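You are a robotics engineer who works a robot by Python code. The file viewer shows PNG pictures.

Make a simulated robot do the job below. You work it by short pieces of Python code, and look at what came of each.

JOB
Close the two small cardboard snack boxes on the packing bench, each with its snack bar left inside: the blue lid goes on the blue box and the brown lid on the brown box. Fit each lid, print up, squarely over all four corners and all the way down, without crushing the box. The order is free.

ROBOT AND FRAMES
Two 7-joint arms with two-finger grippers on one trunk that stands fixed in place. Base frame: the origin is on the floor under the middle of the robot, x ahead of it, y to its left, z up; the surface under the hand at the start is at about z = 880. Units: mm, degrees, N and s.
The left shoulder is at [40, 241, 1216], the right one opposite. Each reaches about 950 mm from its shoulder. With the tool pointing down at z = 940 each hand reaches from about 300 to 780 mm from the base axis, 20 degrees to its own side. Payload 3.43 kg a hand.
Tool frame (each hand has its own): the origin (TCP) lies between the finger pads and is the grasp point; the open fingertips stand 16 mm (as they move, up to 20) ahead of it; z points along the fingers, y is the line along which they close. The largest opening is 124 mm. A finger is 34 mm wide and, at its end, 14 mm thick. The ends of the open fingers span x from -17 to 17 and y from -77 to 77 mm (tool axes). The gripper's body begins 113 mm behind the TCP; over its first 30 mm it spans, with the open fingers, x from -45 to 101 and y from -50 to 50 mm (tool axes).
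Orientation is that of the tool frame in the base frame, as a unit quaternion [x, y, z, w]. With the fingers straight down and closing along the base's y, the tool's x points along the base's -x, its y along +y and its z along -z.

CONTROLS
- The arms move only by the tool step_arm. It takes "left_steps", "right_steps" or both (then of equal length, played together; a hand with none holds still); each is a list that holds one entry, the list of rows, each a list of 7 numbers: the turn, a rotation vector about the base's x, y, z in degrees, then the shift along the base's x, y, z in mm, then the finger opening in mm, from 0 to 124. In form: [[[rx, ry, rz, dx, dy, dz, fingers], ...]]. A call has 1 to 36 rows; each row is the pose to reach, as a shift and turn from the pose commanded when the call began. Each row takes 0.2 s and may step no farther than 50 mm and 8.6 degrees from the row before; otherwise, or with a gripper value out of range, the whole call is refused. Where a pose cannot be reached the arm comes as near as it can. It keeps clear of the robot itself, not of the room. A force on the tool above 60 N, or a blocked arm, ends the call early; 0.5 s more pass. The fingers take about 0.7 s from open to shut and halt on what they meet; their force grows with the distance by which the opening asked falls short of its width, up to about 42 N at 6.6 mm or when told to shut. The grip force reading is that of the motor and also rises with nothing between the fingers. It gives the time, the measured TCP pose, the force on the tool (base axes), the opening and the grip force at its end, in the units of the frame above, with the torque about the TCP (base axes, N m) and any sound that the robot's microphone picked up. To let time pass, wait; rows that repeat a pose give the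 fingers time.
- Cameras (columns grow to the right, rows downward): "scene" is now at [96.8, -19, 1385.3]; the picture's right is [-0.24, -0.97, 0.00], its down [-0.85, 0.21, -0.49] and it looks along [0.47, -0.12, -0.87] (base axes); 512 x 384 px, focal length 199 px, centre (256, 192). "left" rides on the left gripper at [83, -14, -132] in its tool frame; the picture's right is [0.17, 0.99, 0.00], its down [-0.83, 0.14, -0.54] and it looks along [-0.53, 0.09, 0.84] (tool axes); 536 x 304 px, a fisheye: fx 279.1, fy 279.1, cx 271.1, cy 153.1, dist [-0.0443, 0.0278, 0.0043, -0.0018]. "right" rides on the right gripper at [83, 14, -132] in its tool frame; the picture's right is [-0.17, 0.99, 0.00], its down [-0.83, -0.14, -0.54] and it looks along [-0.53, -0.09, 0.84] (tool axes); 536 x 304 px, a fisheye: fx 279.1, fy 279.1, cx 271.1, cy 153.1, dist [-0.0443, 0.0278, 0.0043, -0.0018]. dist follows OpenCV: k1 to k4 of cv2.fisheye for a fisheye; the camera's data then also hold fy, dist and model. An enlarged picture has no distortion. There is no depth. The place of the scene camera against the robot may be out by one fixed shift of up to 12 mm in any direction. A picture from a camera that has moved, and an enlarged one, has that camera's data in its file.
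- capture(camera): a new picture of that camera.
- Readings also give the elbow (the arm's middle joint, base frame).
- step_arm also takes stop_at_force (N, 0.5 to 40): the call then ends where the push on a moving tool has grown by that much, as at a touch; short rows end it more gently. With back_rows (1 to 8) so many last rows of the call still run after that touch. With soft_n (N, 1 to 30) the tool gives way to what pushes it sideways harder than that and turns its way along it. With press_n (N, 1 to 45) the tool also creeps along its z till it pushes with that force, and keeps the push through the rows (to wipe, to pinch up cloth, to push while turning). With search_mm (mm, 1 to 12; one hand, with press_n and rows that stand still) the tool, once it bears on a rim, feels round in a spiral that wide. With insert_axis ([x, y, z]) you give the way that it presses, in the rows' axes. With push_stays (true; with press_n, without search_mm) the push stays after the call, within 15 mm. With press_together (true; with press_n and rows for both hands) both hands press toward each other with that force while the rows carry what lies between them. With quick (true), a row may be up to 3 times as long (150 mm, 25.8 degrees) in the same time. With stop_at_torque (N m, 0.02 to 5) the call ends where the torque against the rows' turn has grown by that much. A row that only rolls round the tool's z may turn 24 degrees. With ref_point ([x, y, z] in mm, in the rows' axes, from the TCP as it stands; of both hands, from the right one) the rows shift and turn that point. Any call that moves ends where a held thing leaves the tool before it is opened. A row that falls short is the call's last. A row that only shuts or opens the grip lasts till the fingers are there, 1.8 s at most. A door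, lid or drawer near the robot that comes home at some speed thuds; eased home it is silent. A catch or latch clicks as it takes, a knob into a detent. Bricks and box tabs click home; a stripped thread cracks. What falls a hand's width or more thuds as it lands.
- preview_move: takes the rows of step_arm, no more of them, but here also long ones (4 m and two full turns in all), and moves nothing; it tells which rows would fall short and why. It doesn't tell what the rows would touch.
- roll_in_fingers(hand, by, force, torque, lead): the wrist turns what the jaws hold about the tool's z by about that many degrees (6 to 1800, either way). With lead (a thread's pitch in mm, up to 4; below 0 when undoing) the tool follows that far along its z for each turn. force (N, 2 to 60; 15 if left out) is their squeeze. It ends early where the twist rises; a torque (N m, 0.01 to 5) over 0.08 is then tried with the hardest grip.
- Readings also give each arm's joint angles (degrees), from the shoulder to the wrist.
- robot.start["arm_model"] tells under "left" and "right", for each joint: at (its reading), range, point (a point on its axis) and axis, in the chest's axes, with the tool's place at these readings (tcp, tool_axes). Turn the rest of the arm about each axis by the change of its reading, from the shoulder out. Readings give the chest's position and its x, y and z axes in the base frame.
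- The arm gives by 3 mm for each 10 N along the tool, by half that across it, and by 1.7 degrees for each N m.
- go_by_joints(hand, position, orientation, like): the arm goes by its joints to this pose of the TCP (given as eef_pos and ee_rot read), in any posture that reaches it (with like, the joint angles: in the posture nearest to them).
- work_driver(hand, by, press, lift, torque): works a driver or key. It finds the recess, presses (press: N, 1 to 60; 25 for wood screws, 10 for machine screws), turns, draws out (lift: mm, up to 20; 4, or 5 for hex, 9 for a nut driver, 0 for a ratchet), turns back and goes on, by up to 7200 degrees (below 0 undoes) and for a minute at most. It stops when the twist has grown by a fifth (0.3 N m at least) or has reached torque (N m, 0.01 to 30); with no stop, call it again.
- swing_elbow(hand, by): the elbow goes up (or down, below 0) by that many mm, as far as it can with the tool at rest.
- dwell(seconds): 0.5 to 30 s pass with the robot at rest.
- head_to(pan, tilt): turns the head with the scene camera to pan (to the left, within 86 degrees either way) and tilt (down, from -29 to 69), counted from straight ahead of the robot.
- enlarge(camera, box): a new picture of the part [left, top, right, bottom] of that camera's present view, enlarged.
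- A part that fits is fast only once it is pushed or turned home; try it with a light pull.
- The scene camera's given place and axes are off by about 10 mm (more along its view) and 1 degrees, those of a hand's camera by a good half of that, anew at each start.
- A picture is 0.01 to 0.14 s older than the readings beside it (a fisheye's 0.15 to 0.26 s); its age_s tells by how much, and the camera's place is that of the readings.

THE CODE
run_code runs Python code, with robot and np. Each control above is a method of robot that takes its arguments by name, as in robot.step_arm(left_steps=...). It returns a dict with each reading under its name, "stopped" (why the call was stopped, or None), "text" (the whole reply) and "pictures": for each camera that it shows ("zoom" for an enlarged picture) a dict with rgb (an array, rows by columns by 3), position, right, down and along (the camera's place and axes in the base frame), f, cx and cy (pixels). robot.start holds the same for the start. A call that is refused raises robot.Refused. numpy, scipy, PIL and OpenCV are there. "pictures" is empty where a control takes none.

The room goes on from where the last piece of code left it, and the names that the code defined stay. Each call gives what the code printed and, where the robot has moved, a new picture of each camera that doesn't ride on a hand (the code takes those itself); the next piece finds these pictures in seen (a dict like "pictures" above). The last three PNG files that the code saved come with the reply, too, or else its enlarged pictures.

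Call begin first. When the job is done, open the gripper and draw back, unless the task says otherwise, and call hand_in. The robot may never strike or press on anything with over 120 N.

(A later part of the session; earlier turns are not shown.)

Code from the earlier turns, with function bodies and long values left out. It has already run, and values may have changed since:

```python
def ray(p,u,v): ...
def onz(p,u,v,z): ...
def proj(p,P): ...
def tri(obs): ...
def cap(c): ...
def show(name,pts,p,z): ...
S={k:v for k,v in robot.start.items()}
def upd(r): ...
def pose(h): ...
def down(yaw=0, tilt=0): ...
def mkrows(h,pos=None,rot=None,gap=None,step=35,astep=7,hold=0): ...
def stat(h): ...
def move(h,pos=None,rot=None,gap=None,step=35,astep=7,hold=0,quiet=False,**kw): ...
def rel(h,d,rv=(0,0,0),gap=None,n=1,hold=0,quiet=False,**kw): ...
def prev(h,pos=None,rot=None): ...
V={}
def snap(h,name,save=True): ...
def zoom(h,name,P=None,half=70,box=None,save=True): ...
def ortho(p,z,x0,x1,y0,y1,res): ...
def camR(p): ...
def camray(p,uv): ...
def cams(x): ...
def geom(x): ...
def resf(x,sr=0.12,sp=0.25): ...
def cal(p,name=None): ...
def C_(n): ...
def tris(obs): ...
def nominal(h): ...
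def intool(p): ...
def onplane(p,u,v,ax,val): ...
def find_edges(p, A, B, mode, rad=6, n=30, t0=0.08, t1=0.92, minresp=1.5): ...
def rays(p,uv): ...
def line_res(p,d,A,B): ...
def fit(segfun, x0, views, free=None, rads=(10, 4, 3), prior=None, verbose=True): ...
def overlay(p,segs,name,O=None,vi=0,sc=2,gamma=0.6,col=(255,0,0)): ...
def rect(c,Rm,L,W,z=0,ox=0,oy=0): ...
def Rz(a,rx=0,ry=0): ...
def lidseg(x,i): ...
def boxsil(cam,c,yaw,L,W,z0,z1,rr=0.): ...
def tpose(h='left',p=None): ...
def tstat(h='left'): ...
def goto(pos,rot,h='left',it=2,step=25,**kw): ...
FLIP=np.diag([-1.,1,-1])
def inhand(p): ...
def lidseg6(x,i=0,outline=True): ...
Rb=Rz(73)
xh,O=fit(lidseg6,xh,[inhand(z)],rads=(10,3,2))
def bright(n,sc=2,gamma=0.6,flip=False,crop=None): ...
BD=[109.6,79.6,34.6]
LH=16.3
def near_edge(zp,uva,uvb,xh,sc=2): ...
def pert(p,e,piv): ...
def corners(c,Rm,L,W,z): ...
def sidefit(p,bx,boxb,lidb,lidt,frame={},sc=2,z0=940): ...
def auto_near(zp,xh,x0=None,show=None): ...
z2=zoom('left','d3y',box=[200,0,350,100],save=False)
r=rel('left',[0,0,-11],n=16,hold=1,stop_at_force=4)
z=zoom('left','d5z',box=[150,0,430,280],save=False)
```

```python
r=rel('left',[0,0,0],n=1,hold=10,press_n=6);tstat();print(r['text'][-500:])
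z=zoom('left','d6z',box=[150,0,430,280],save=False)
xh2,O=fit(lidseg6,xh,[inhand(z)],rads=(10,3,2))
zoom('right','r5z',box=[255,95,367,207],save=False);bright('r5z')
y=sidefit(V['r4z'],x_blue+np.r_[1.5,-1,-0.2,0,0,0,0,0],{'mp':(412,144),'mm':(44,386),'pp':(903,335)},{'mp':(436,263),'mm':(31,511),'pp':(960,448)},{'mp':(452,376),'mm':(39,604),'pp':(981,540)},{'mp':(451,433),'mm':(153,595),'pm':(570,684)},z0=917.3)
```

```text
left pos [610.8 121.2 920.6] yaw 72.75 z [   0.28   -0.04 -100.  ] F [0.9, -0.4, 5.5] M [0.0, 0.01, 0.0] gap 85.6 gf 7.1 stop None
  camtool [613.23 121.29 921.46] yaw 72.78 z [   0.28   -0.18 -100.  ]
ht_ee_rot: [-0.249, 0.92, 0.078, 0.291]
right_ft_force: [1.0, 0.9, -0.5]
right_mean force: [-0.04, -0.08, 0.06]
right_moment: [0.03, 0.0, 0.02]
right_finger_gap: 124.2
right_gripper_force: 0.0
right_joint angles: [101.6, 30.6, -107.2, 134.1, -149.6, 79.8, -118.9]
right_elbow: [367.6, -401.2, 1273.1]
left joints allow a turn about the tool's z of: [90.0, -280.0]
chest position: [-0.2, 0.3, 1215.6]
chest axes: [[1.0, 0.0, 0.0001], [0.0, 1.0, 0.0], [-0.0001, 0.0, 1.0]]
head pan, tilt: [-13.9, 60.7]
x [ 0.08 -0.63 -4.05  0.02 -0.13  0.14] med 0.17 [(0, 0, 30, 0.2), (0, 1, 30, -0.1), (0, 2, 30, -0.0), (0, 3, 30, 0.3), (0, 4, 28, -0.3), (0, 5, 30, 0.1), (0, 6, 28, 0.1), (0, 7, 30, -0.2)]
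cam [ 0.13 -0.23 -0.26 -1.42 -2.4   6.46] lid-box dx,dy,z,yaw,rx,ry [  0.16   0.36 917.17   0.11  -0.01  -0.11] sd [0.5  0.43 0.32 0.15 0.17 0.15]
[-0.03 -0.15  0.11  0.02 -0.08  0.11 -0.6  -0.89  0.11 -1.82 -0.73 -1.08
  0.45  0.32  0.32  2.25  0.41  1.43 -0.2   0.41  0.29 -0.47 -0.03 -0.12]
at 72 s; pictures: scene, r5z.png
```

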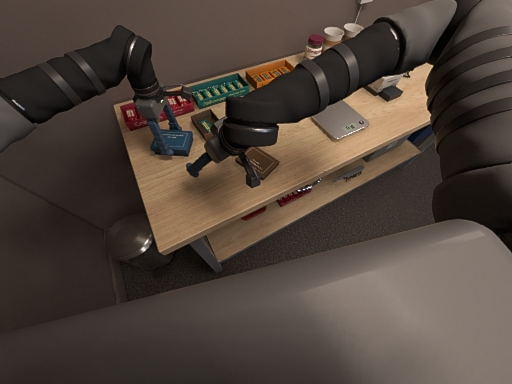

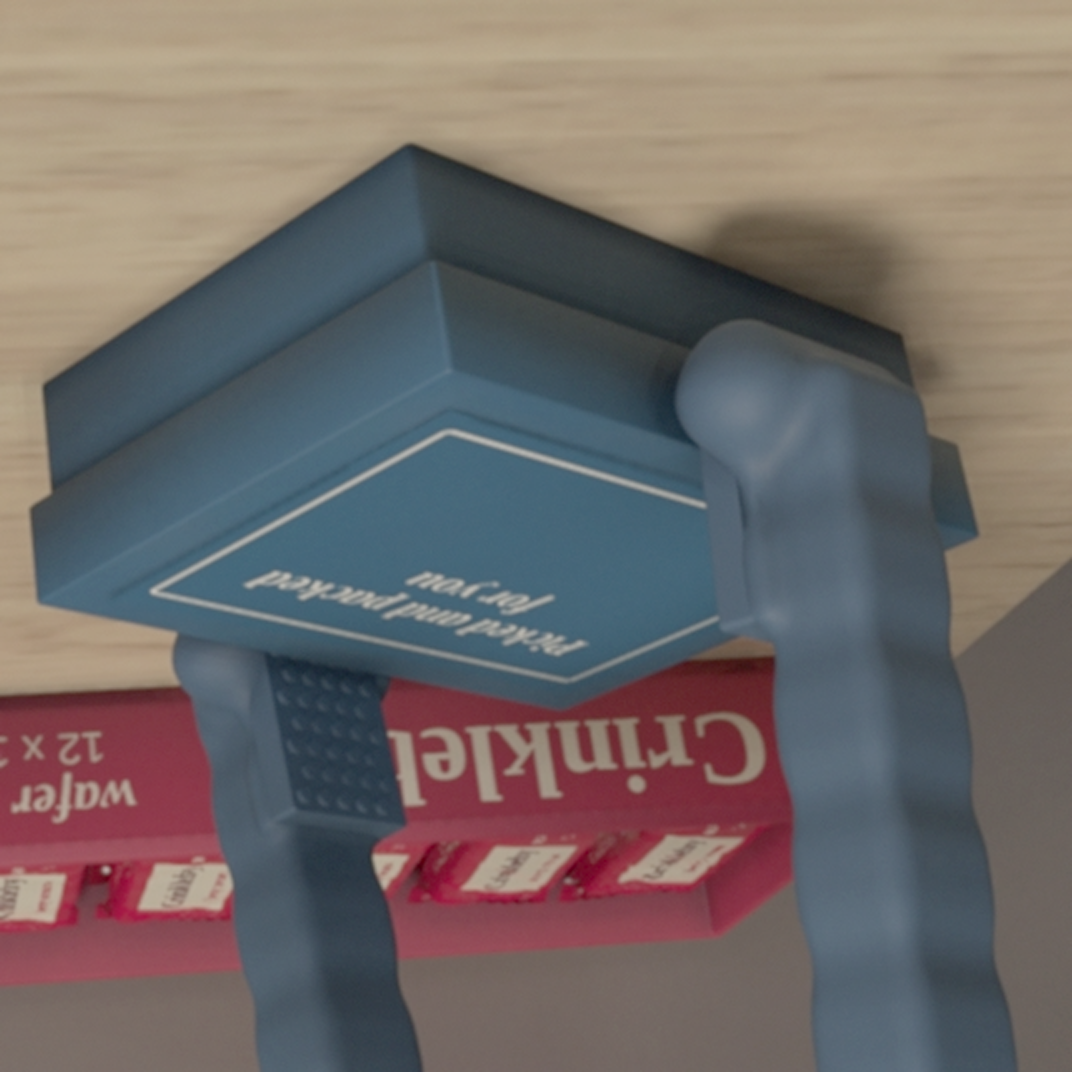

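```python
rel('left',[0,0,0.5],hold=1)
rel('left',[0,0,0],gap=100,hold=4)
rel('left',[0,0,70],n=5,hold=2)
z=zoom('left','e0z',[613,121,917],half=110,save=False)
xw,O=fit(lidseg6,[613,121.3,917,72.8,0,0],[cal(z)],rads=(10,3,2))
zoom('right','r6z',box=[255,95,367,207],save=False);bright('r6z',flip=True)
zoom('scene','s1',[611,122,910],half=35);
```

```text
left pos [610.7 121.3 920.6] yaw 72.75 z [   0.12   -0.16 -100.  ] F [1.5, -1.7, 5.5] M [0.02, -0.01, 0.03] gap 85.6 gf 7.2 stop None
left pos [610.6 121.3 921.1] yaw 72.75 z [   0.28   -0.04 -100.  ] F [-0.1, 0.1, 0.1] M [-0.03, 0.04, -0.02] gap 99.6 gf 0.1 stop None
left pos [612.7 120.9 987.4] yaw 72.75 z [   0.28   -0.04 -100.  ] F [0.2, 0.4, 0.6] M [0.02, -0.02, 0.0] gap 99.6 gf 0.1 stop None
x [612.98 121.33 918.39  72.78  -0.51  -1.13] med 0.25 [(0, 0, 30, -0.1), (0, 2, 30, -0.4), (0, 3, 30, 0.7), (0, 4, 30, -0.3), (0, 5, 30, 0.2), (0, 6, 30, 0.1), (0, 7, 30, -0.2)]
at 76 s; pictures: scene, r6z.png, s1.png
```

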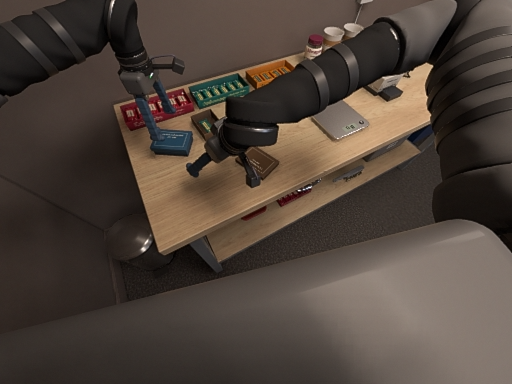

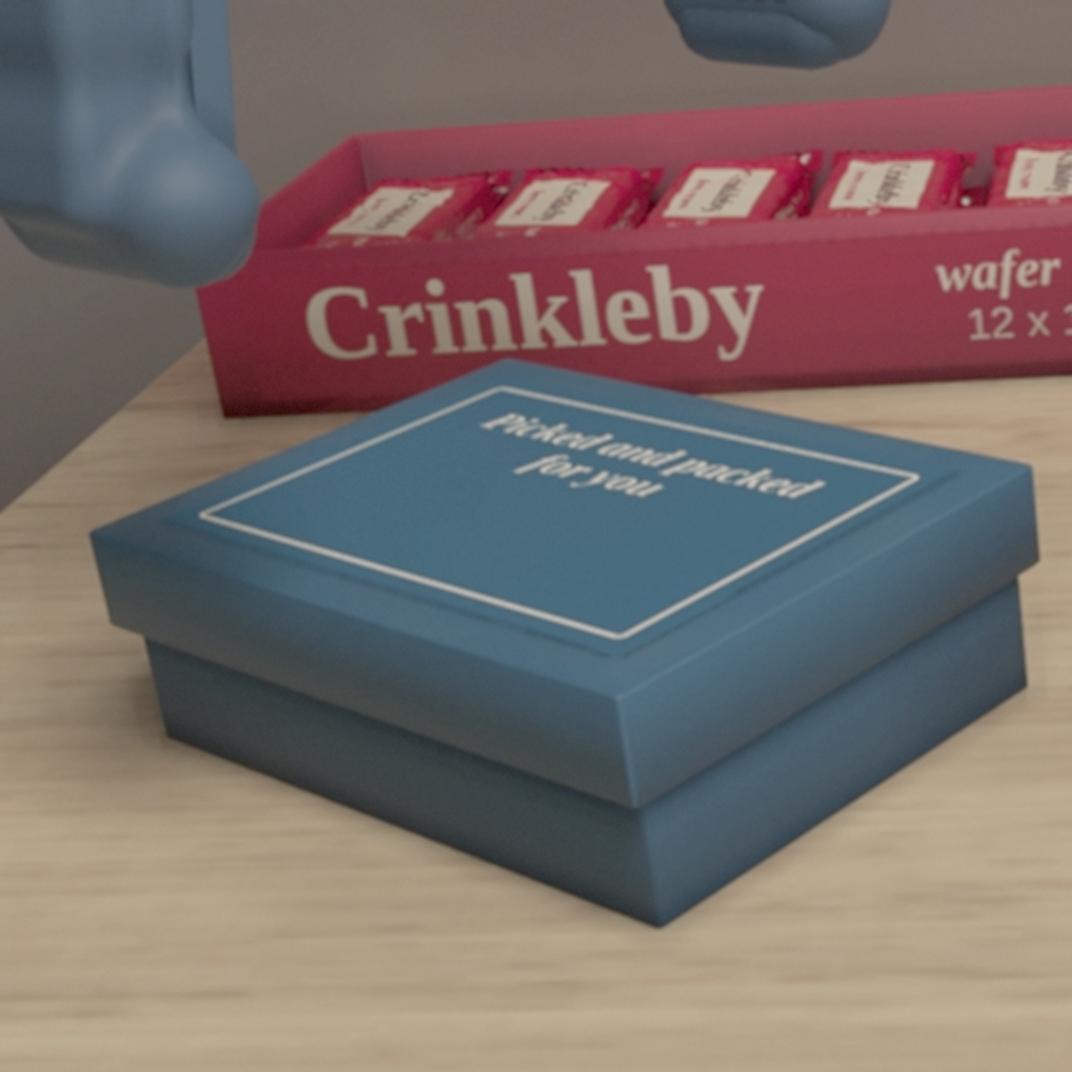

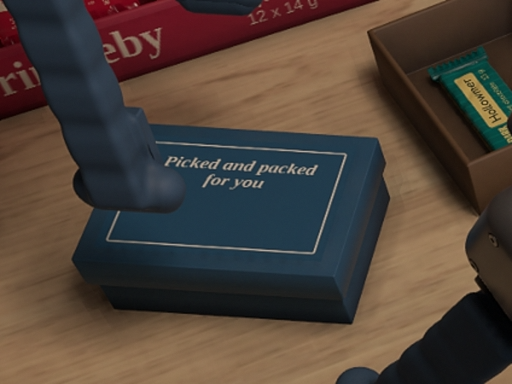

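```python
move('right',[420,-130,1070],down(15,-25),step=30)
print(prev('right',[430,-360,1100],down(0,-20)))
move('right',[430,-360,1100],down(0,-20),step=35)
print(S['right_joint angles'])
for pos,rot in [([600,-200,990],down(60,-35)),([620,-200,990],down(70,-35)),([570,-170,990],down(55,-35)),([680,-200,990],down(90,-35))]:
    print(pos,prev('right',pos,rot))
move('left',[590,60,1010],down(60),step=30)
goto([483.6,-135.8,960],down(36.8),it=1)
z=zoom('left','f0z',box=[150,0,430,280])
xh,O=fit(lidseg6,[0,0,-63,0,0,0],[inhand(z)],rads=(14,5,2))
```

```text
right pos [ 420.3 -131.3 1071.6] yaw 15.09 z [ 41.07  11.15 -90.49] F [-0.1, -0.2, 0.9] M [0.0, 0.0, -0.01] gap 124.2 gf 0.1 stop None
every row is in reach
right pos [ 428.3 -357.5 1098.4] yaw 0.04 z [ 34.08   0.39 -94.01] F [-0.4, -0.4, 0.7] M [-0.04, -0.03, 0.0] gap 124.2 gf 0.2 stop None
[125.6, 80.0, -106.4, 131.5, -122.0, 105.8, -162.4]
[600, -200, 990] right hand would fall short: row 5, 6, 7, 8, 9 (row 5: joint 3, 7 at its end (1 is at the shoulder); short by 15.0 mm and 3.0 degrees; another posture of the arm reaches the last pose)
[620, -200, 990] right hand would fall short: row 5, 6, 7, 8, 9, 10, 11 (row 5: joint 3, 7 at its end (1 is at the shoulder); short by 25.0 mm and 6.0 degrees; another posture of the arm reaches the last pose)
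[570, -170, 990] right hand would fall short: row 7, 8, 9 (row 7: joint 3, 7 at its end (1 is at the shoulder); short by 15.0 mm and 3.0 degrees; another posture of the arm reaches the last pose)
[680, -200, 990] right hand would fall short: row 4, 5, 6, 7, 8, 9, 10, 11, 12, 13 (row 4: joint 3, 7 at its end (1 is at the shoulder); short by 25.0 mm and 7.0 degrees; another posture of the arm reaches the last pose)
left pos [ 588.7   60.8 1010.9] yaw 60.41 z [  -0.3     0.52 -100.  ] F [0.0, -0.3, -0.5] M [0.0, 0.02, -0.01] gap 99.6 gf 0.1 stop None
left pos [ 481.9 -136.6  958.4] yaw 36.73 z [   0.32    0.32 -100.  ] F [0.2, 0.1, -0.8] M [0.01, 0.02, -0.02] gap 99.6 gf 0.1 stop None
  camtool [ 483.83 -135.56  959.54] yaw 36.81 z [   0.33    0.13 -100.  ]
x [ -2.68  -1.43 -61.37  -0.1   -0.14  -0.8 ] med 0.21 [(0, 0, 30, -0.2), (0, 2, 30, -0.2), (0, 3, 30, 0.7), (0, 4, 30, -0.0), (0, 5, 30, 0.1), (0, 6, 30, -0.1), (0, 7, 30, -0.2)]
at 83 s; pictures: scene, f0z.png
```

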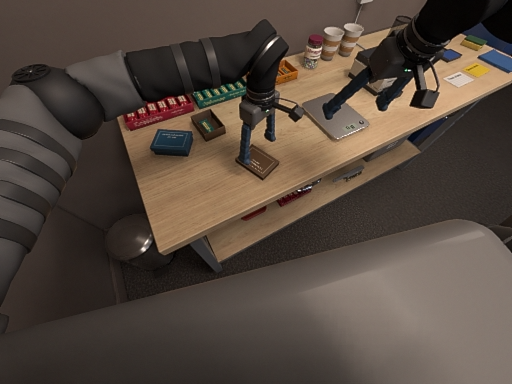

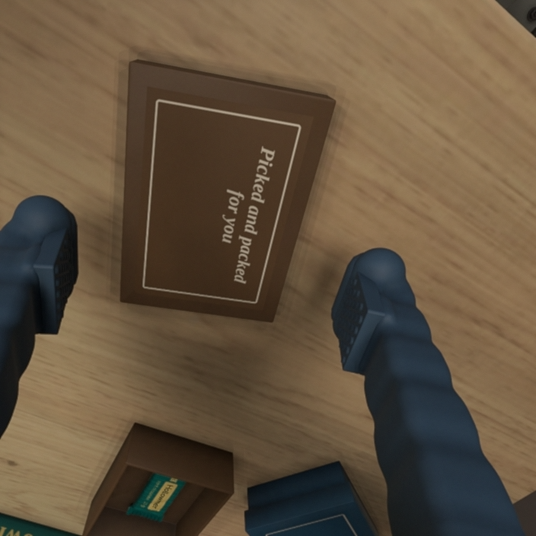

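```python
def lidfit(p,x0):
    x,O=fit(lambda x,i:lidseg6(x,i,False),x0,[p],rads=(14,6,2),verbose=False)
    x,O=fit(lambda x,i:[s for k,s in enumerate(lidseg6(x,i)) if k!=5],x,[p],rads=(2,2))
    return x
print('blue closed');lidfit(cal(V['e0z']),[613,121.3,917,72.8,0,0])
xh=lidfit(inhand(z),[0,0,-63,0,0,0])
Rl=Rz(36.8)
rel('left',Rl@np.array([xh[0],xh[1]+0.6,0])+[0,0,xh[2]+14],rv=(0,0,xh[3]),n=4,hold=2);tstat()
z=zoom('left','f1z',box=[150,0,430,280])
xh=lidfit(inhand(z),[0,0,-14,0,0,0])
```

```text
blue closed
x [613.37 122.49 917.95  72.84  -0.12   0.32] med 0.16 [(0, 0, 30, 0.1), (0, 1, 30, 0.0), (0, 2, 30, -0.3), (0, 3, 30, 0.1), (0, 4, 30, -0.1), (0, 5, 30, 0.2), (0, 6, 30, -0.1)]
x [ -1.37  -1.44 -61.78  -0.05   0.1    0.67] med 0.11 [(0, 0, 30, -0.1), (0, 1, 30, 0.0), (0, 2, 30, -0.1), (0, 3, 30, 0.2), (0, 4, 30, 0.1), (0, 5, 30, 0.1), (0, 6, 30, -0.2)]
left pos [ 481.2 -139.3  912.6] yaw 36.72 z [   0.25   -0.13 -100.  ] F [0.5, 0.7, -0.3] M [0.03, 0.0, -0.03] gap 99.6 gf 0.1 stop None
  camtool [ 482.74 -138.65  911.65] yaw 36.73 z [   0.42   -0.11 -100.  ]
x [  3.3    0.97 -14.66   0.02   0.23   0.33] med 0.06 [(0, 0, 30, 0.0), (0, 1, 30, 0.0), (0, 2, 30, 0.0), (0, 3, 30, 0.4), (0, 4, 30, 0.0), (0, 5, 30, -0.0), (0, 6, 30, -0.3)]
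at 85 s; pictures: scene, f1z.png
```

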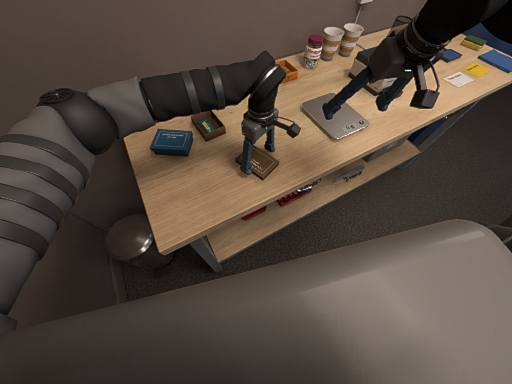

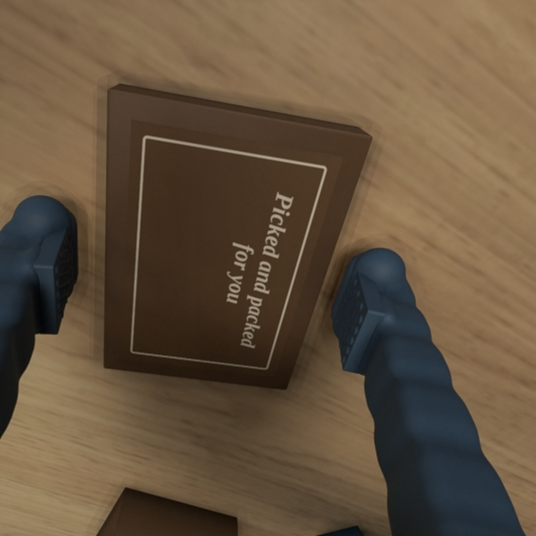

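```python
rel('left',Rl@np.array([xh[0]-0.5,xh[1]+0.4,0])+[0,0,xh[2]+4.3],n=5,hold=2,stop_at_force=4);tstat()
z=zoom('left','f2z',box=[150,0,430,280],save=False)
xh=lidfit(inhand(z),[0,0,-4,0,0,0])
```

```text
left pos [ 482.3 -134.9  901.4] yaw 36.72 z [   0.25   -0.13 -100.  ] F [1.0, 0.6, 0.9] M [0.05, -0.02, 0.02] gap 99.6 gf 0.1 stop None
  camtool [ 484.37 -135.89  901.76] yaw 36.68 z [   0.26   -0.1  -100.  ]
x [-1.   -1.05 -4.22  0.01  0.32  0.38] med 0.07 [(0, 0, 30, 0.0), (0, 1, 30, 0.0), (0, 2, 30, 0.1), (0, 3, 30, 0.4), (0, 4, 30, 0.0), (0, 5, 30, -0.0), (0, 6, 30, -0.4)]
at 86 s; pictures: scene, 215_zoom.png
```

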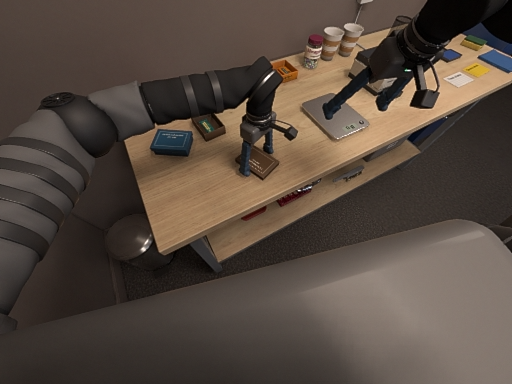

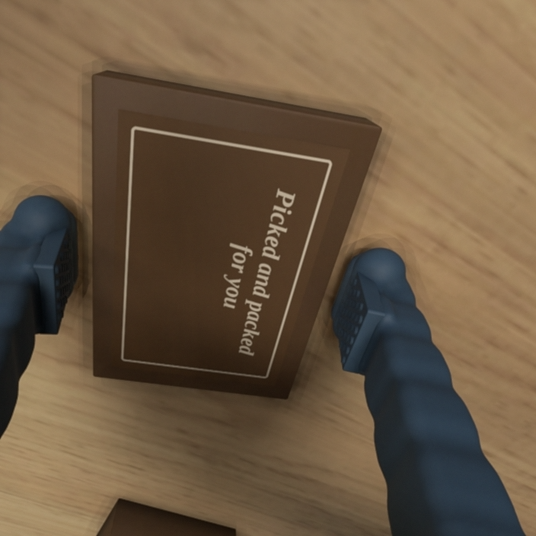

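```python
rel('left',[0,0,0],gap=90,hold=3)
rel('left',[0,0,0],gap=86.5,hold=3)
rel('left',[0,0,0],gap=83,hold=4)
if S['left_gripper_force']>3 and S['left_finger_gap']>84:
    rel('left',[0,0,15],n=3,hold=1)
    rel('left',[0,0,70],n=4,hold=2)
z=zoom('left','f3z',box=[150,0,430,280])
xh=lidfit(inhand(z),xh)
```

```text
left pos [ 482.3 -134.9  901.4] yaw 36.72 z [   0.25   -0.13 -100.  ] F [0.3, 0.1, -0.6] M [-0.02, 0.03, -0.02] gap 89.8 gf 0.0 stop None
left pos [ 482.3 -134.9  901.4] yaw 36.72 z [   0.25   -0.13 -100.  ] F [0.9, 0.4, 0.2] M [-0.01, 0.04, -0.03] gap 86.8 gf 0.0 stop None
left pos [ 482.3 -134.9  901.3] yaw 36.72 z [   0.25   -0.13 -100.  ] F [-0.1, 0.0, -0.5] M [0.0, 0.01, -0.03] gap 85.2 gf 8.3 stop None
left pos [ 481.9 -135.7  916.6] yaw 36.72 z [   0.25   -0.13 -100.  ] F [0.8, 1.3, -0.3] M [0.01, -0.01, 0.0] gap 85.2 gf 8.1 stop None
left pos [ 482.2 -134.4  985.1] yaw 36.72 z [   0.25   -0.13 -100.  ] F [0.4, -0.4, -0.8] M [-0.01, -0.02, -0.04] gap 85.2 gf 7.9 stop None
x [-1.12 -0.77 -3.43  0.09  0.34  0.36] med 0.1 [(0, 0, 30, 0.1), (0, 1, 30, 0.0), (0, 2, 30, 0.1), (0, 3, 30, 0.5), (0, 4, 29, -0.1), (0, 5, 29, -0.1), (0, 6, 30, -0.4)]
at 92 s; pictures: scene, f3z.png
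```

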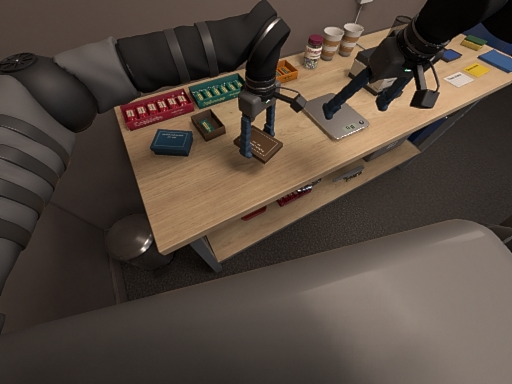

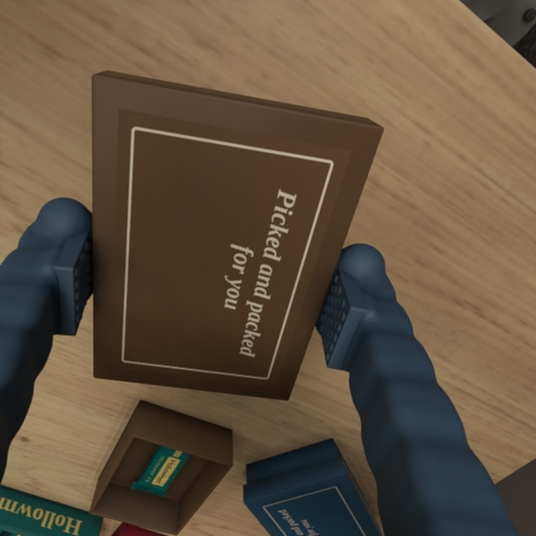

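```python
Rb=Rz(20.2)
tgt=np.array([676.8,-3,0])-Rb@np.array([xh[0],xh[1],0])
move('left',[650,-20,985],down(20.2),step=25,astep=6,hold=1)
goto([tgt[0],tgt[1],960],down(20.1),it=1)
z=zoom('left','g0z',box=[150,0,430,280])
xh=lidfit(inhand(z),xh)
z2=zoom('left','g0y',box=[200,0,350,100],save=False);bright('g0y')
cands=[([560,-190,990],down(48,-35)),([545,-170,990],down(42,-35)),([530,-150,990],down(35,-35))]
for pos,rot in cands: print(pos,prev('right',pos,rot))
```

```text
left pos [650.2 -20.1 987.3] yaw 20.04 z [   0.03   -0.2  -100.  ] F [-0.4, 0.3, -0.5] M [0.0, 0.0, 0.02] gap 85.2 gf 8.3 stop None
left pos [675.4  -2.6 958. ] yaw 19.92 z [  -0.66    0.29 -100.  ] F [0.9, 0.5, 0.4] M [0.03, 0.02, 0.0] gap 85.2 gf 7.8 stop None
  camtool [675.08  -1.56 957.45] yaw 20.02 z [  -0.66    0.37 -100.  ]
x [-1.09 -0.77 -3.43  0.09  0.39  0.29] med 0.12 [(0, 0, 30, 0.1), (0, 1, 30, 0.0), (0, 2, 30, 0.1), (0, 3, 30, 0.3), (0, 4, 27, -0.0), (0, 5, 25, -0.1), (0, 6, 29, -0.4)]
[560, -190, 990] right hand would fall short: row 8 (row 8: joint 3, 7 at its end (1 is at the shoulder); short by 28.0 mm and 6.0 degrees; another posture of the arm reaches the last pose)
[545, -170, 990] every row is in reach
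[530, -150, 990] every row is in reach
at 96 s; pictures: scene, g0z.png, g0y.png
```

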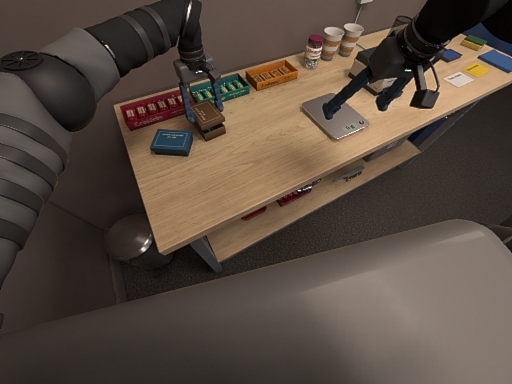

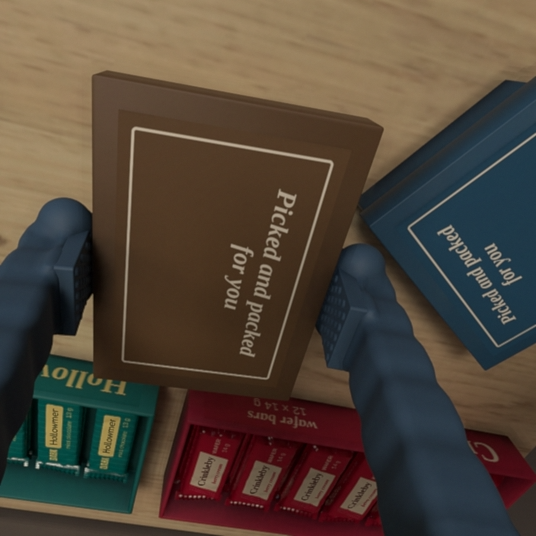

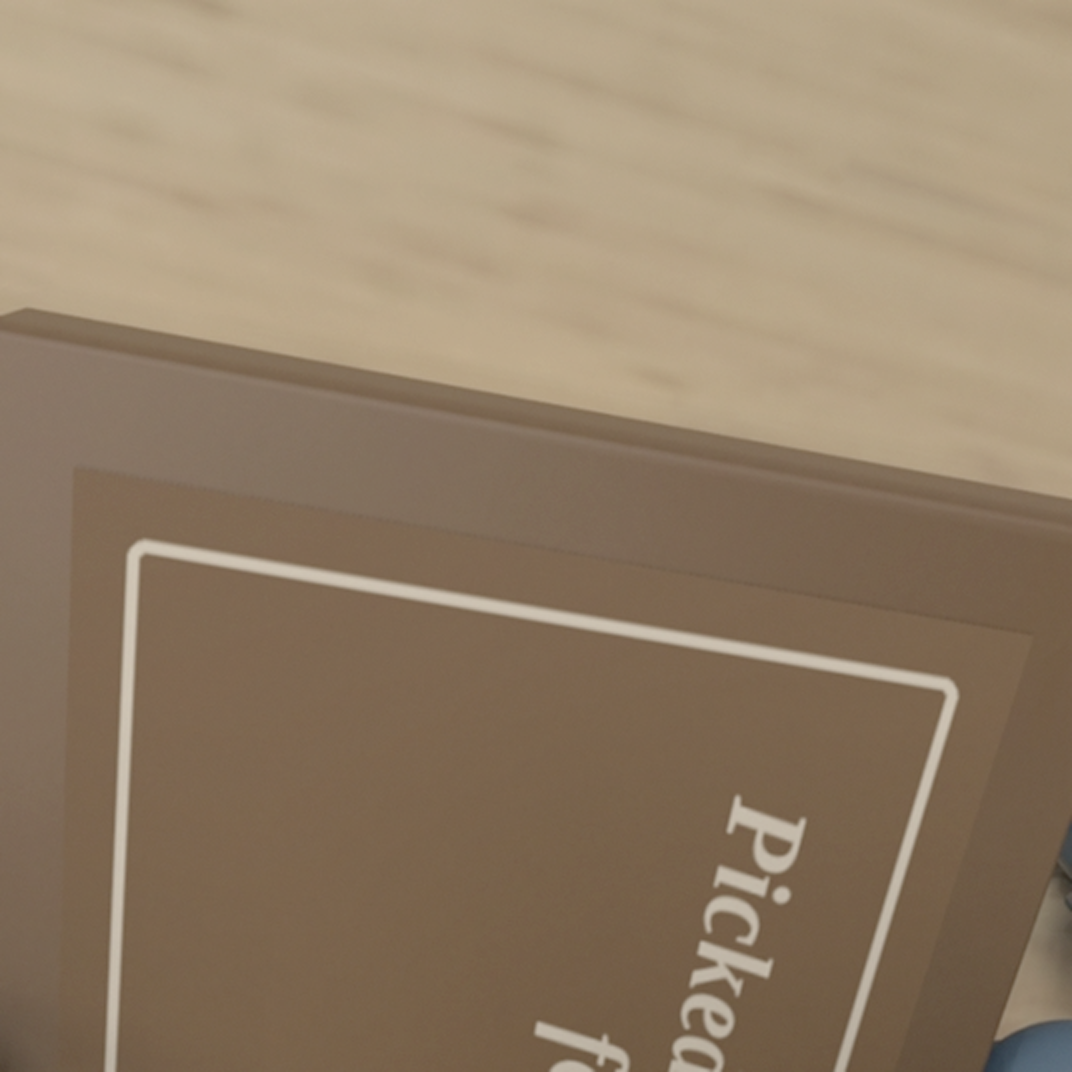

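```python
rel('left',Rb@np.array([3.0,-1.2,0])+[0,0,-8],rv=(-0.3,-0.55,0),n=3,hold=3);tstat()
move('right',[545,-170,1000],down(42,-35),step=25,astep=6,hold=1)
z2=zoom('left','g1y',box=[200,0,350,100],save=False);bright('g1y')
p=snap('right','r7',False)
zoom('right','r7z',[677,-3,915],half=58,save=False);bright('r7z')
```

```text
left pos [679.8  -2.4 949.8] yaw 20.04 z [   0.56    0.3  -100.  ] F [0.2, 0.4, 0.7] M [0.0, 0.0, -0.02] gap 85.2 gf 8.1 stop None
  camtool [680.8   -1.55 949.35] yaw 20.02 z [   0.71    0.38 -100.  ]
right pos [ 545.5 -170.5  998.5] yaw 42.43 z [ 42.28  38.71 -81.94] F [0.5, 1.0, -0.1] M [0.01, 0.02, -0.01] gap 124.2 gf 0.0 stop None
at 100 s; pictures: scene, g1y.png, r7z.png
```

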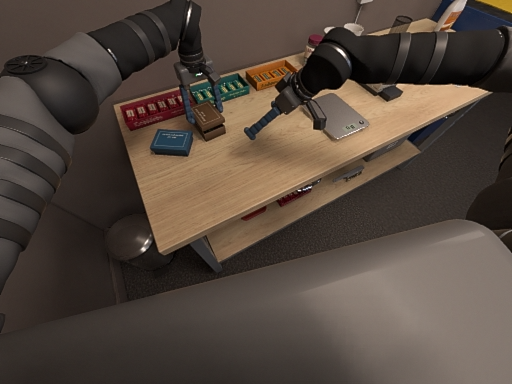

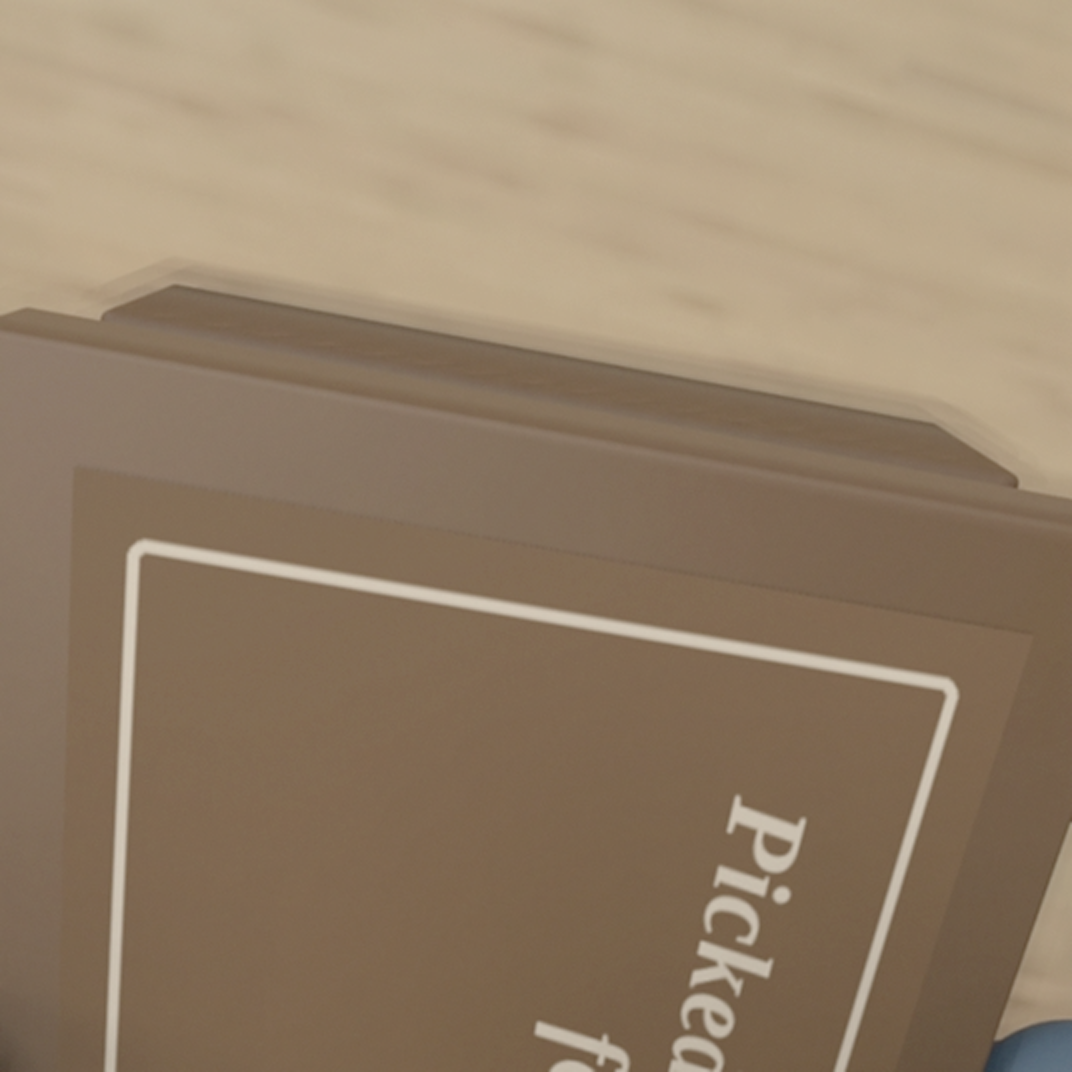

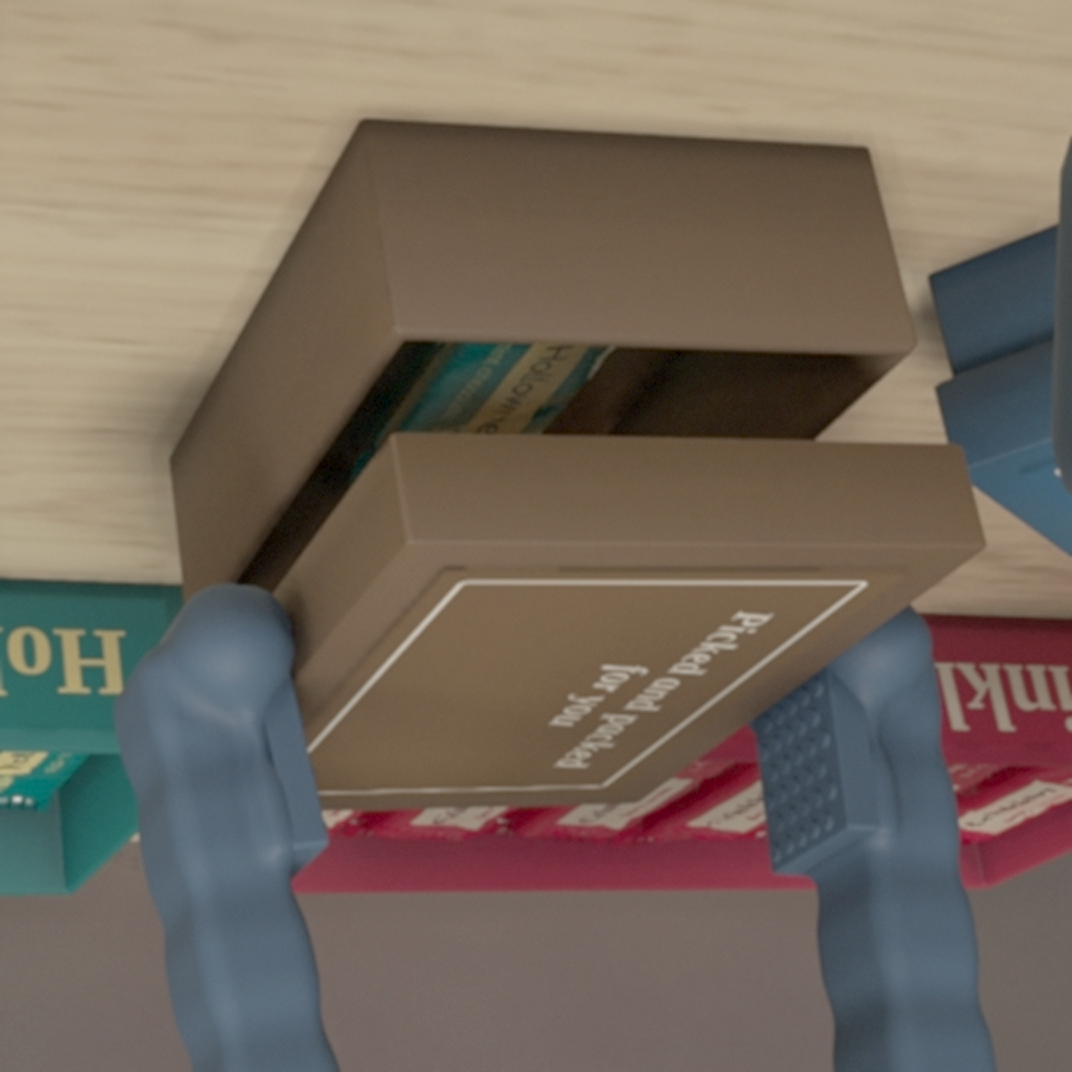

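```python
d,dy=near_edge(V['g1y'],(174,284),(936,423),xh)
auto_near(V['g1y'],xh,x0=[xh[0]+d[0],xh[1]+d[1],0,79.5])
y=sidefit(V['r7z'],x_brown,{'mm':(362,119),'mp':(868,147),'pm':(170,460)},{'mm':(392,433),'mp':(963,445)},{'mm':(410,543),'mp':(986,545)},{'mm':(461,582),'mp':(870,584),'pp':(604,788)},z0=946)
```

```text
width 78.88 yaw(box-lid) 0.15 box top - lid bottom (hand axes) [ -2.39   0.7  -14.44] up [  0.21  -0.51 100.  ]
width 78.54 yaw(box-lid) 0.11 box top - lid bottom [ -2.42   0.53 -14.44] [30, 30, 30]
cam [ 0.11 -0.01 -0.2  -1.45 -3.08  5.89] lid-box dx,dy,z,yaw,rx,ry [  2.25  -0.13 946.4   -0.06  -0.03  -0.1 ] sd [0.65 0.42 0.36 0.18 0.18 0.18]
[-0.14 -0.06  0.31  0.03 -0.17  0.24 -0.1  -0.84 -0.9  -1.07 -0.41  0.86
  1.09  1.97  1.3  -0.36 -1.31 -0.73  0.36 -0.03]
at 100 s; pictures: none, as the robot has not moved
```

```python
rel('left',Rb@np.array([-2.0,0.4,0])+[0,0,-9.5],n=4,hold=3);tstat()
z2=zoom('left','g2y',box=[200,0,350,100],save=False)
d,dy=auto_near(z2,xh,show='o')
zoom('right','r8z',[677,-3,915],half=58,save=False);bright('r8z')
```

```text
left pos [677.9  -3.5 940.8] yaw 20.04 z [   0.46   -0.32 -100.  ] F [-1.0, -0.2, 0.4] M [0.0, -0.02, 0.03] gap 85.2 gf 8.3 stop None
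  camtool [678.84  -3.41 941.63] yaw 20.05 z [   0.61   -0.46 -100.  ]
width 79.03 yaw(box-lid) 0.10 box top - lid bottom [-0.61  1.58 -6.3 ] [30, 30, 30]
at 102 s; pictures: scene, o.png, r8z.png
```

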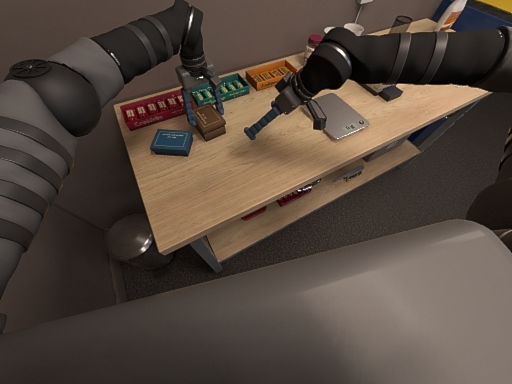

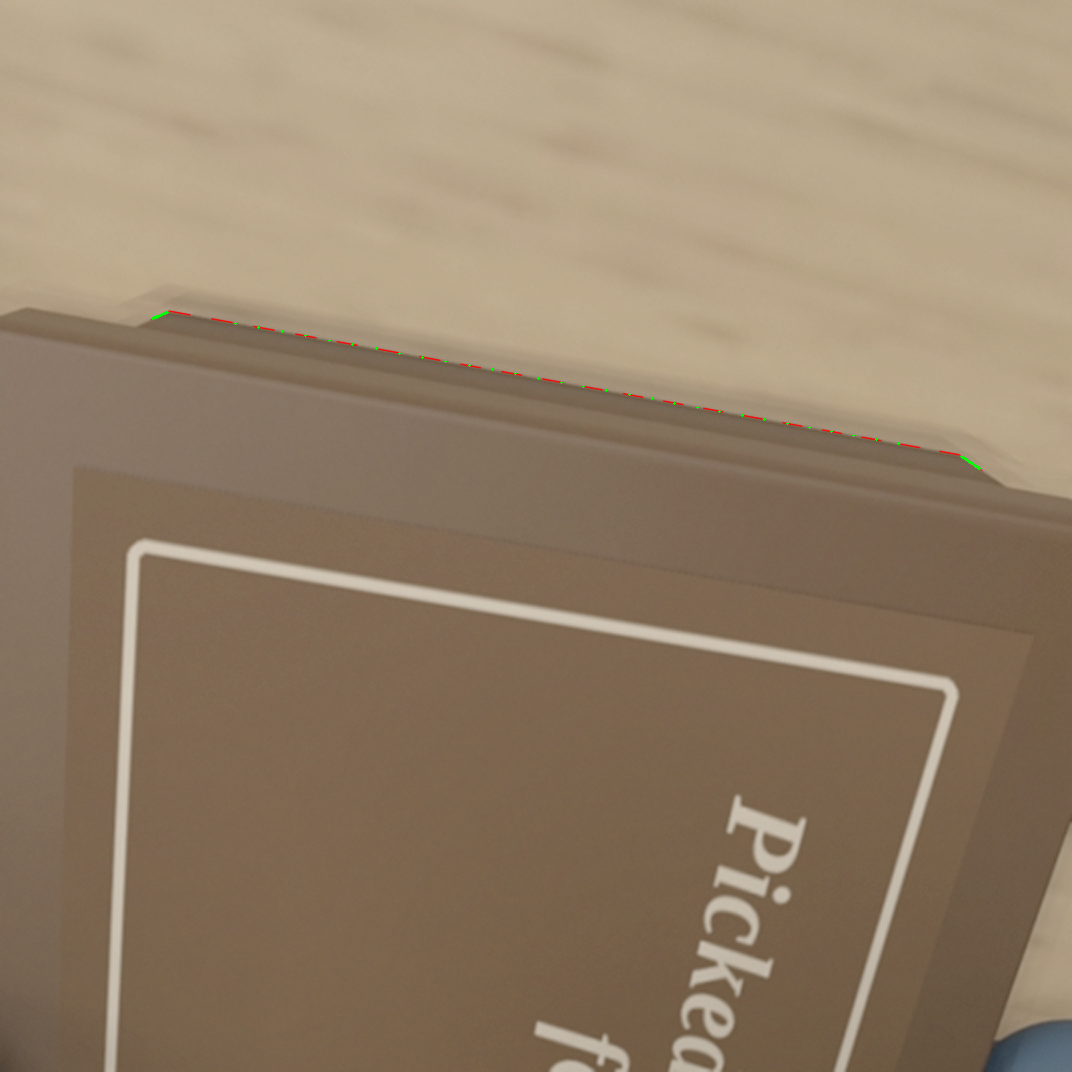

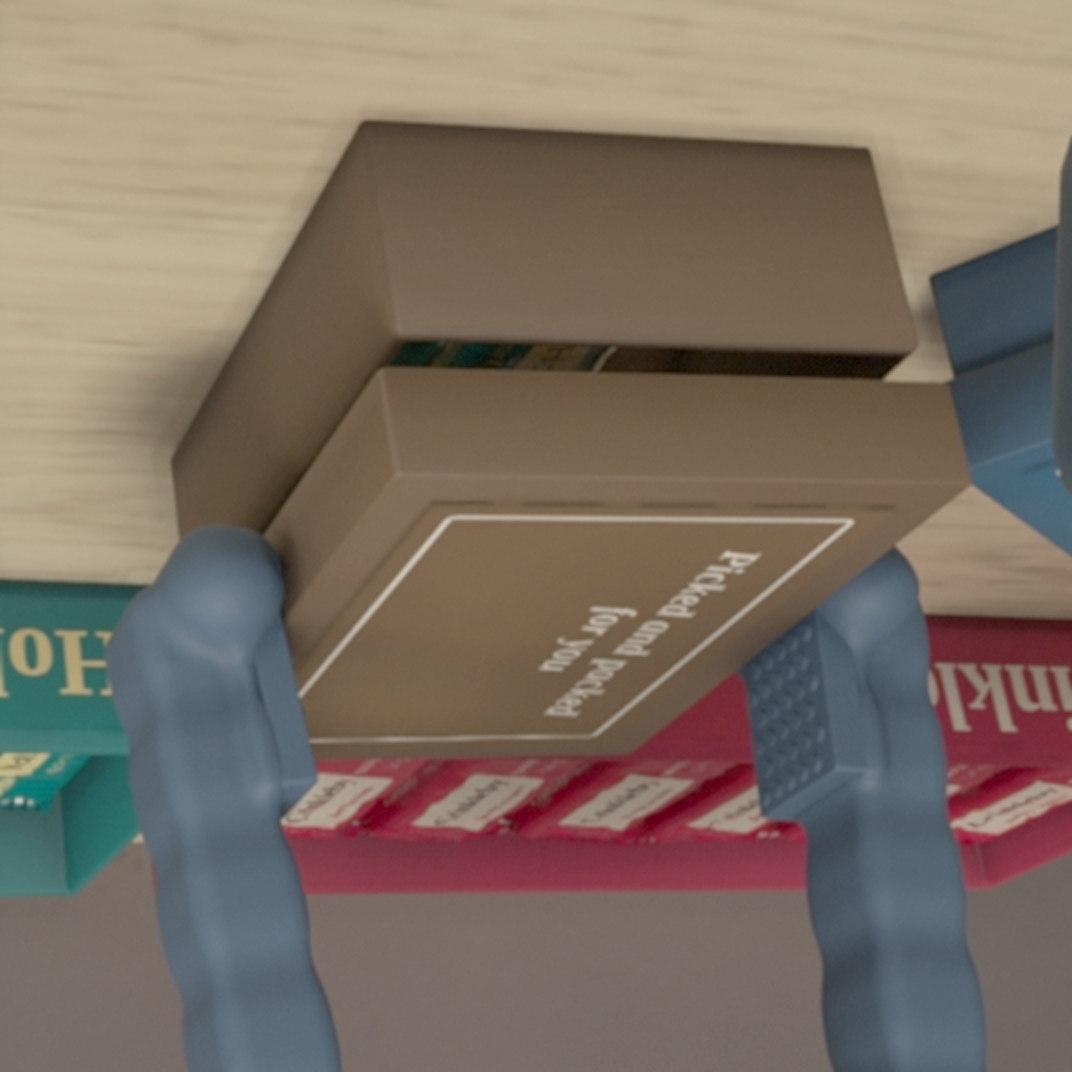

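```python
y=sidefit(V['r8z'],x_brown,{'mm':(363,121),'mp':(869,148),'pm':(171,462)},{'mm':(382,367),'mp':(948,384)},{'mm':(398,476),'mp':(971,484)},{'mm':(449,517),'mp':(856,522),'pp':(596,737)},z0=938)
rel('left',Rb@np.array([-0.3,1.2,0])+[0,0,-3],rv=(0.1,0,0),n=2,hold=3);tstat()
z2=zoom('left','g3y',box=[200,0,350,100],save=False)
d,dy=auto_near(z2,xh)
zoom('right','r9z',[677,-3,915],half=58,save=False);bright('r9z')
```

```text
cam [ 0.13  0.08 -0.18 -2.06 -3.81  6.14] lid-box dx,dy,z,yaw,rx,ry [  0.51  -1.23 937.61   0.04   0.12  -0.05] sd [0.64 0.41 0.36 0.18 0.19 0.18]
[ 0.12 -0.2  -0.29  0.14  0.17 -0.1  -0.74 -0.43 -0.5  -0.81 -0.33  0.61
  1.18  1.27  1.51 -0.27 -1.12 -0.41  0.01  0.19]
left pos [678.1  -1.5 938. ] yaw 20.04 z [   0.46   -0.32 -100.  ] F [0.4, 0.0, 0.3] M [0.0, -0.02, 0.03] gap 85.2 gf 8.5 stop None
  camtool [678.78  -0.99 938.05] yaw 20.02 z [   0.48   -0.41 -100.  ]
width 78.70 yaw(box-lid) 0.11 box top - lid bottom [-0.98 -0.8  -2.72] [30, 30, 30]
at 103 s; pictures: scene, r9z.png
```

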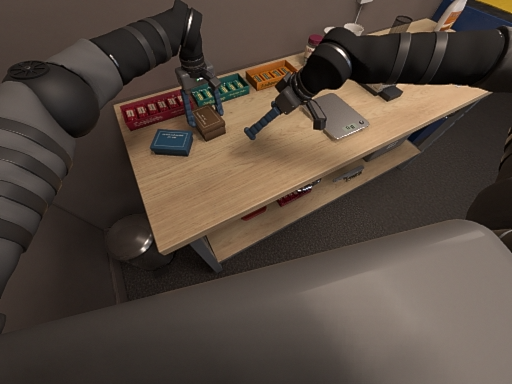

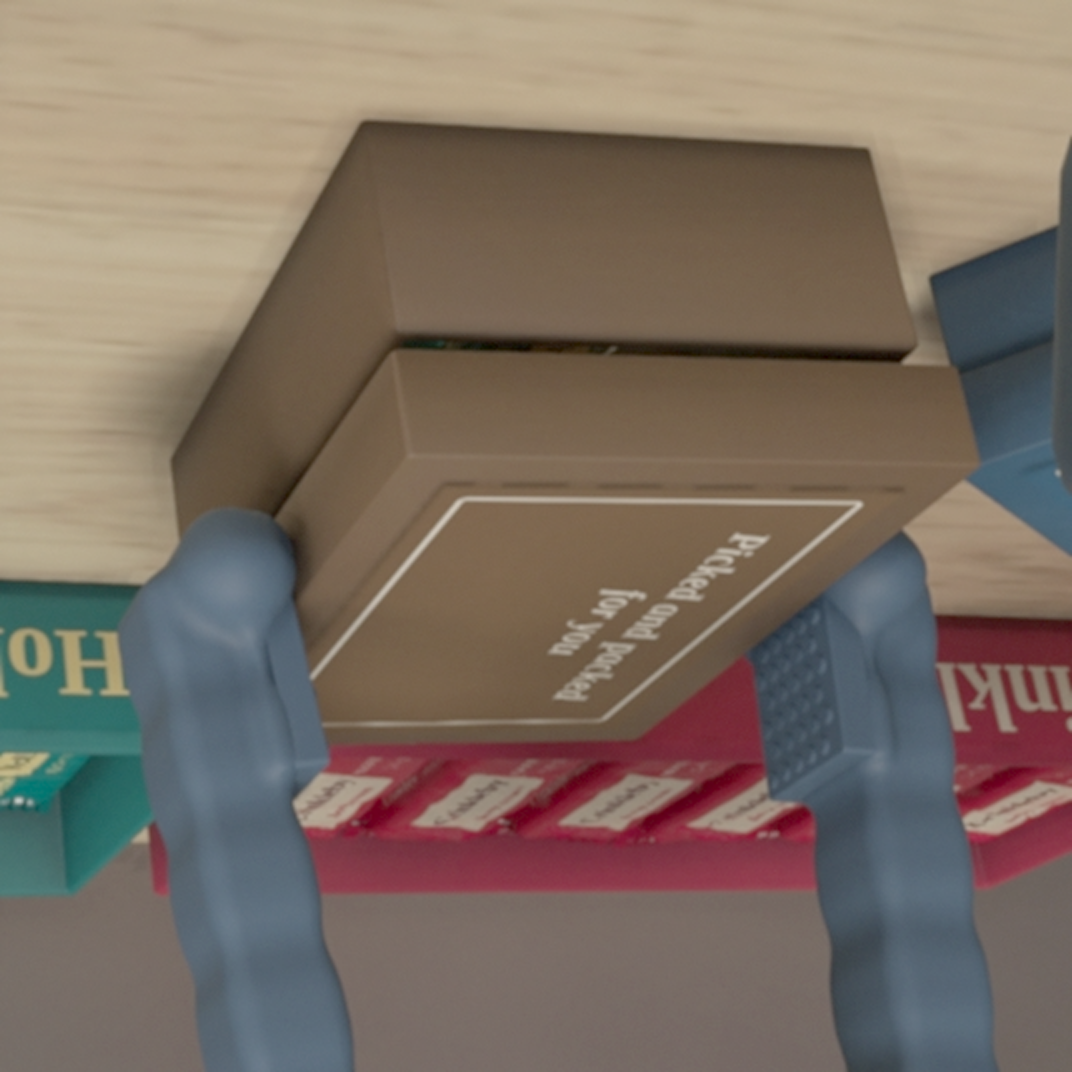

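```python
for k in range(5):
    if max(abs(d[0]),abs(d[1]))<0.5: break
    rel('left',Rb@np.array([d[0]*0.7,d[1]*0.7,0]),n=1,hold=3,quiet=True);tstat()
    z2=zoom('left','g4y',box=[200,0,350,100],save=False)
    d,dy=auto_near(z2,xh)
stat('left')
zoom('right','r10z',[677,-3,915],half=58,save=False);bright('r10z')
```

```text
camtool [677.42  -2.01 937.57] yaw 20.10 z [   0.24   -0.42 -100.  ]
width 78.50 yaw(box-lid) 0.08 box top - lid bottom [-0.56 -0.06 -2.24] [30, 30, 30]
  camtool [679.73  -1.65 937.05] yaw 20.11 z [   0.55   -0.54 -100.  ]
width 78.58 yaw(box-lid) 0.08 box top - lid bottom [ 0.05  0.62 -1.72] [30, 30, 30]
  camtool [676.84  -2.31 937.94] yaw 20.01 z [   0.51   -0.49 -100.  ]
width 79.54 yaw(box-lid) 0.09 box top - lid bottom [ 0.51 -0.54 -2.61] [30, 22, 29]
  camtool [676.91  -2.19 937.93] yaw 20.02 z [   0.5    -0.49 -100.  ]
width 79.13 yaw(box-lid) 0.08 box top - lid bottom [ 0.41 -0.63 -2.6 ] [30, 25, 30]
  camtool [676.91  -2.3  937.93] yaw 20.02 z [   0.49   -0.49 -100.  ]
width 79.24 yaw(box-lid) 0.08 box top - lid bottom [ 0.44 -0.63 -2.6 ] [30, 24, 30]
left pos [675.7  -1.4 938.7] yaw 20.04 z [   0.46   -0.32 -100.  ] F [0.1, 0.4, -0.7] M [-0.03, 0.05, -0.01] gap 85.2 gf 8.6 stop None
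at 107 s; pictures: scene, r10z.png
```

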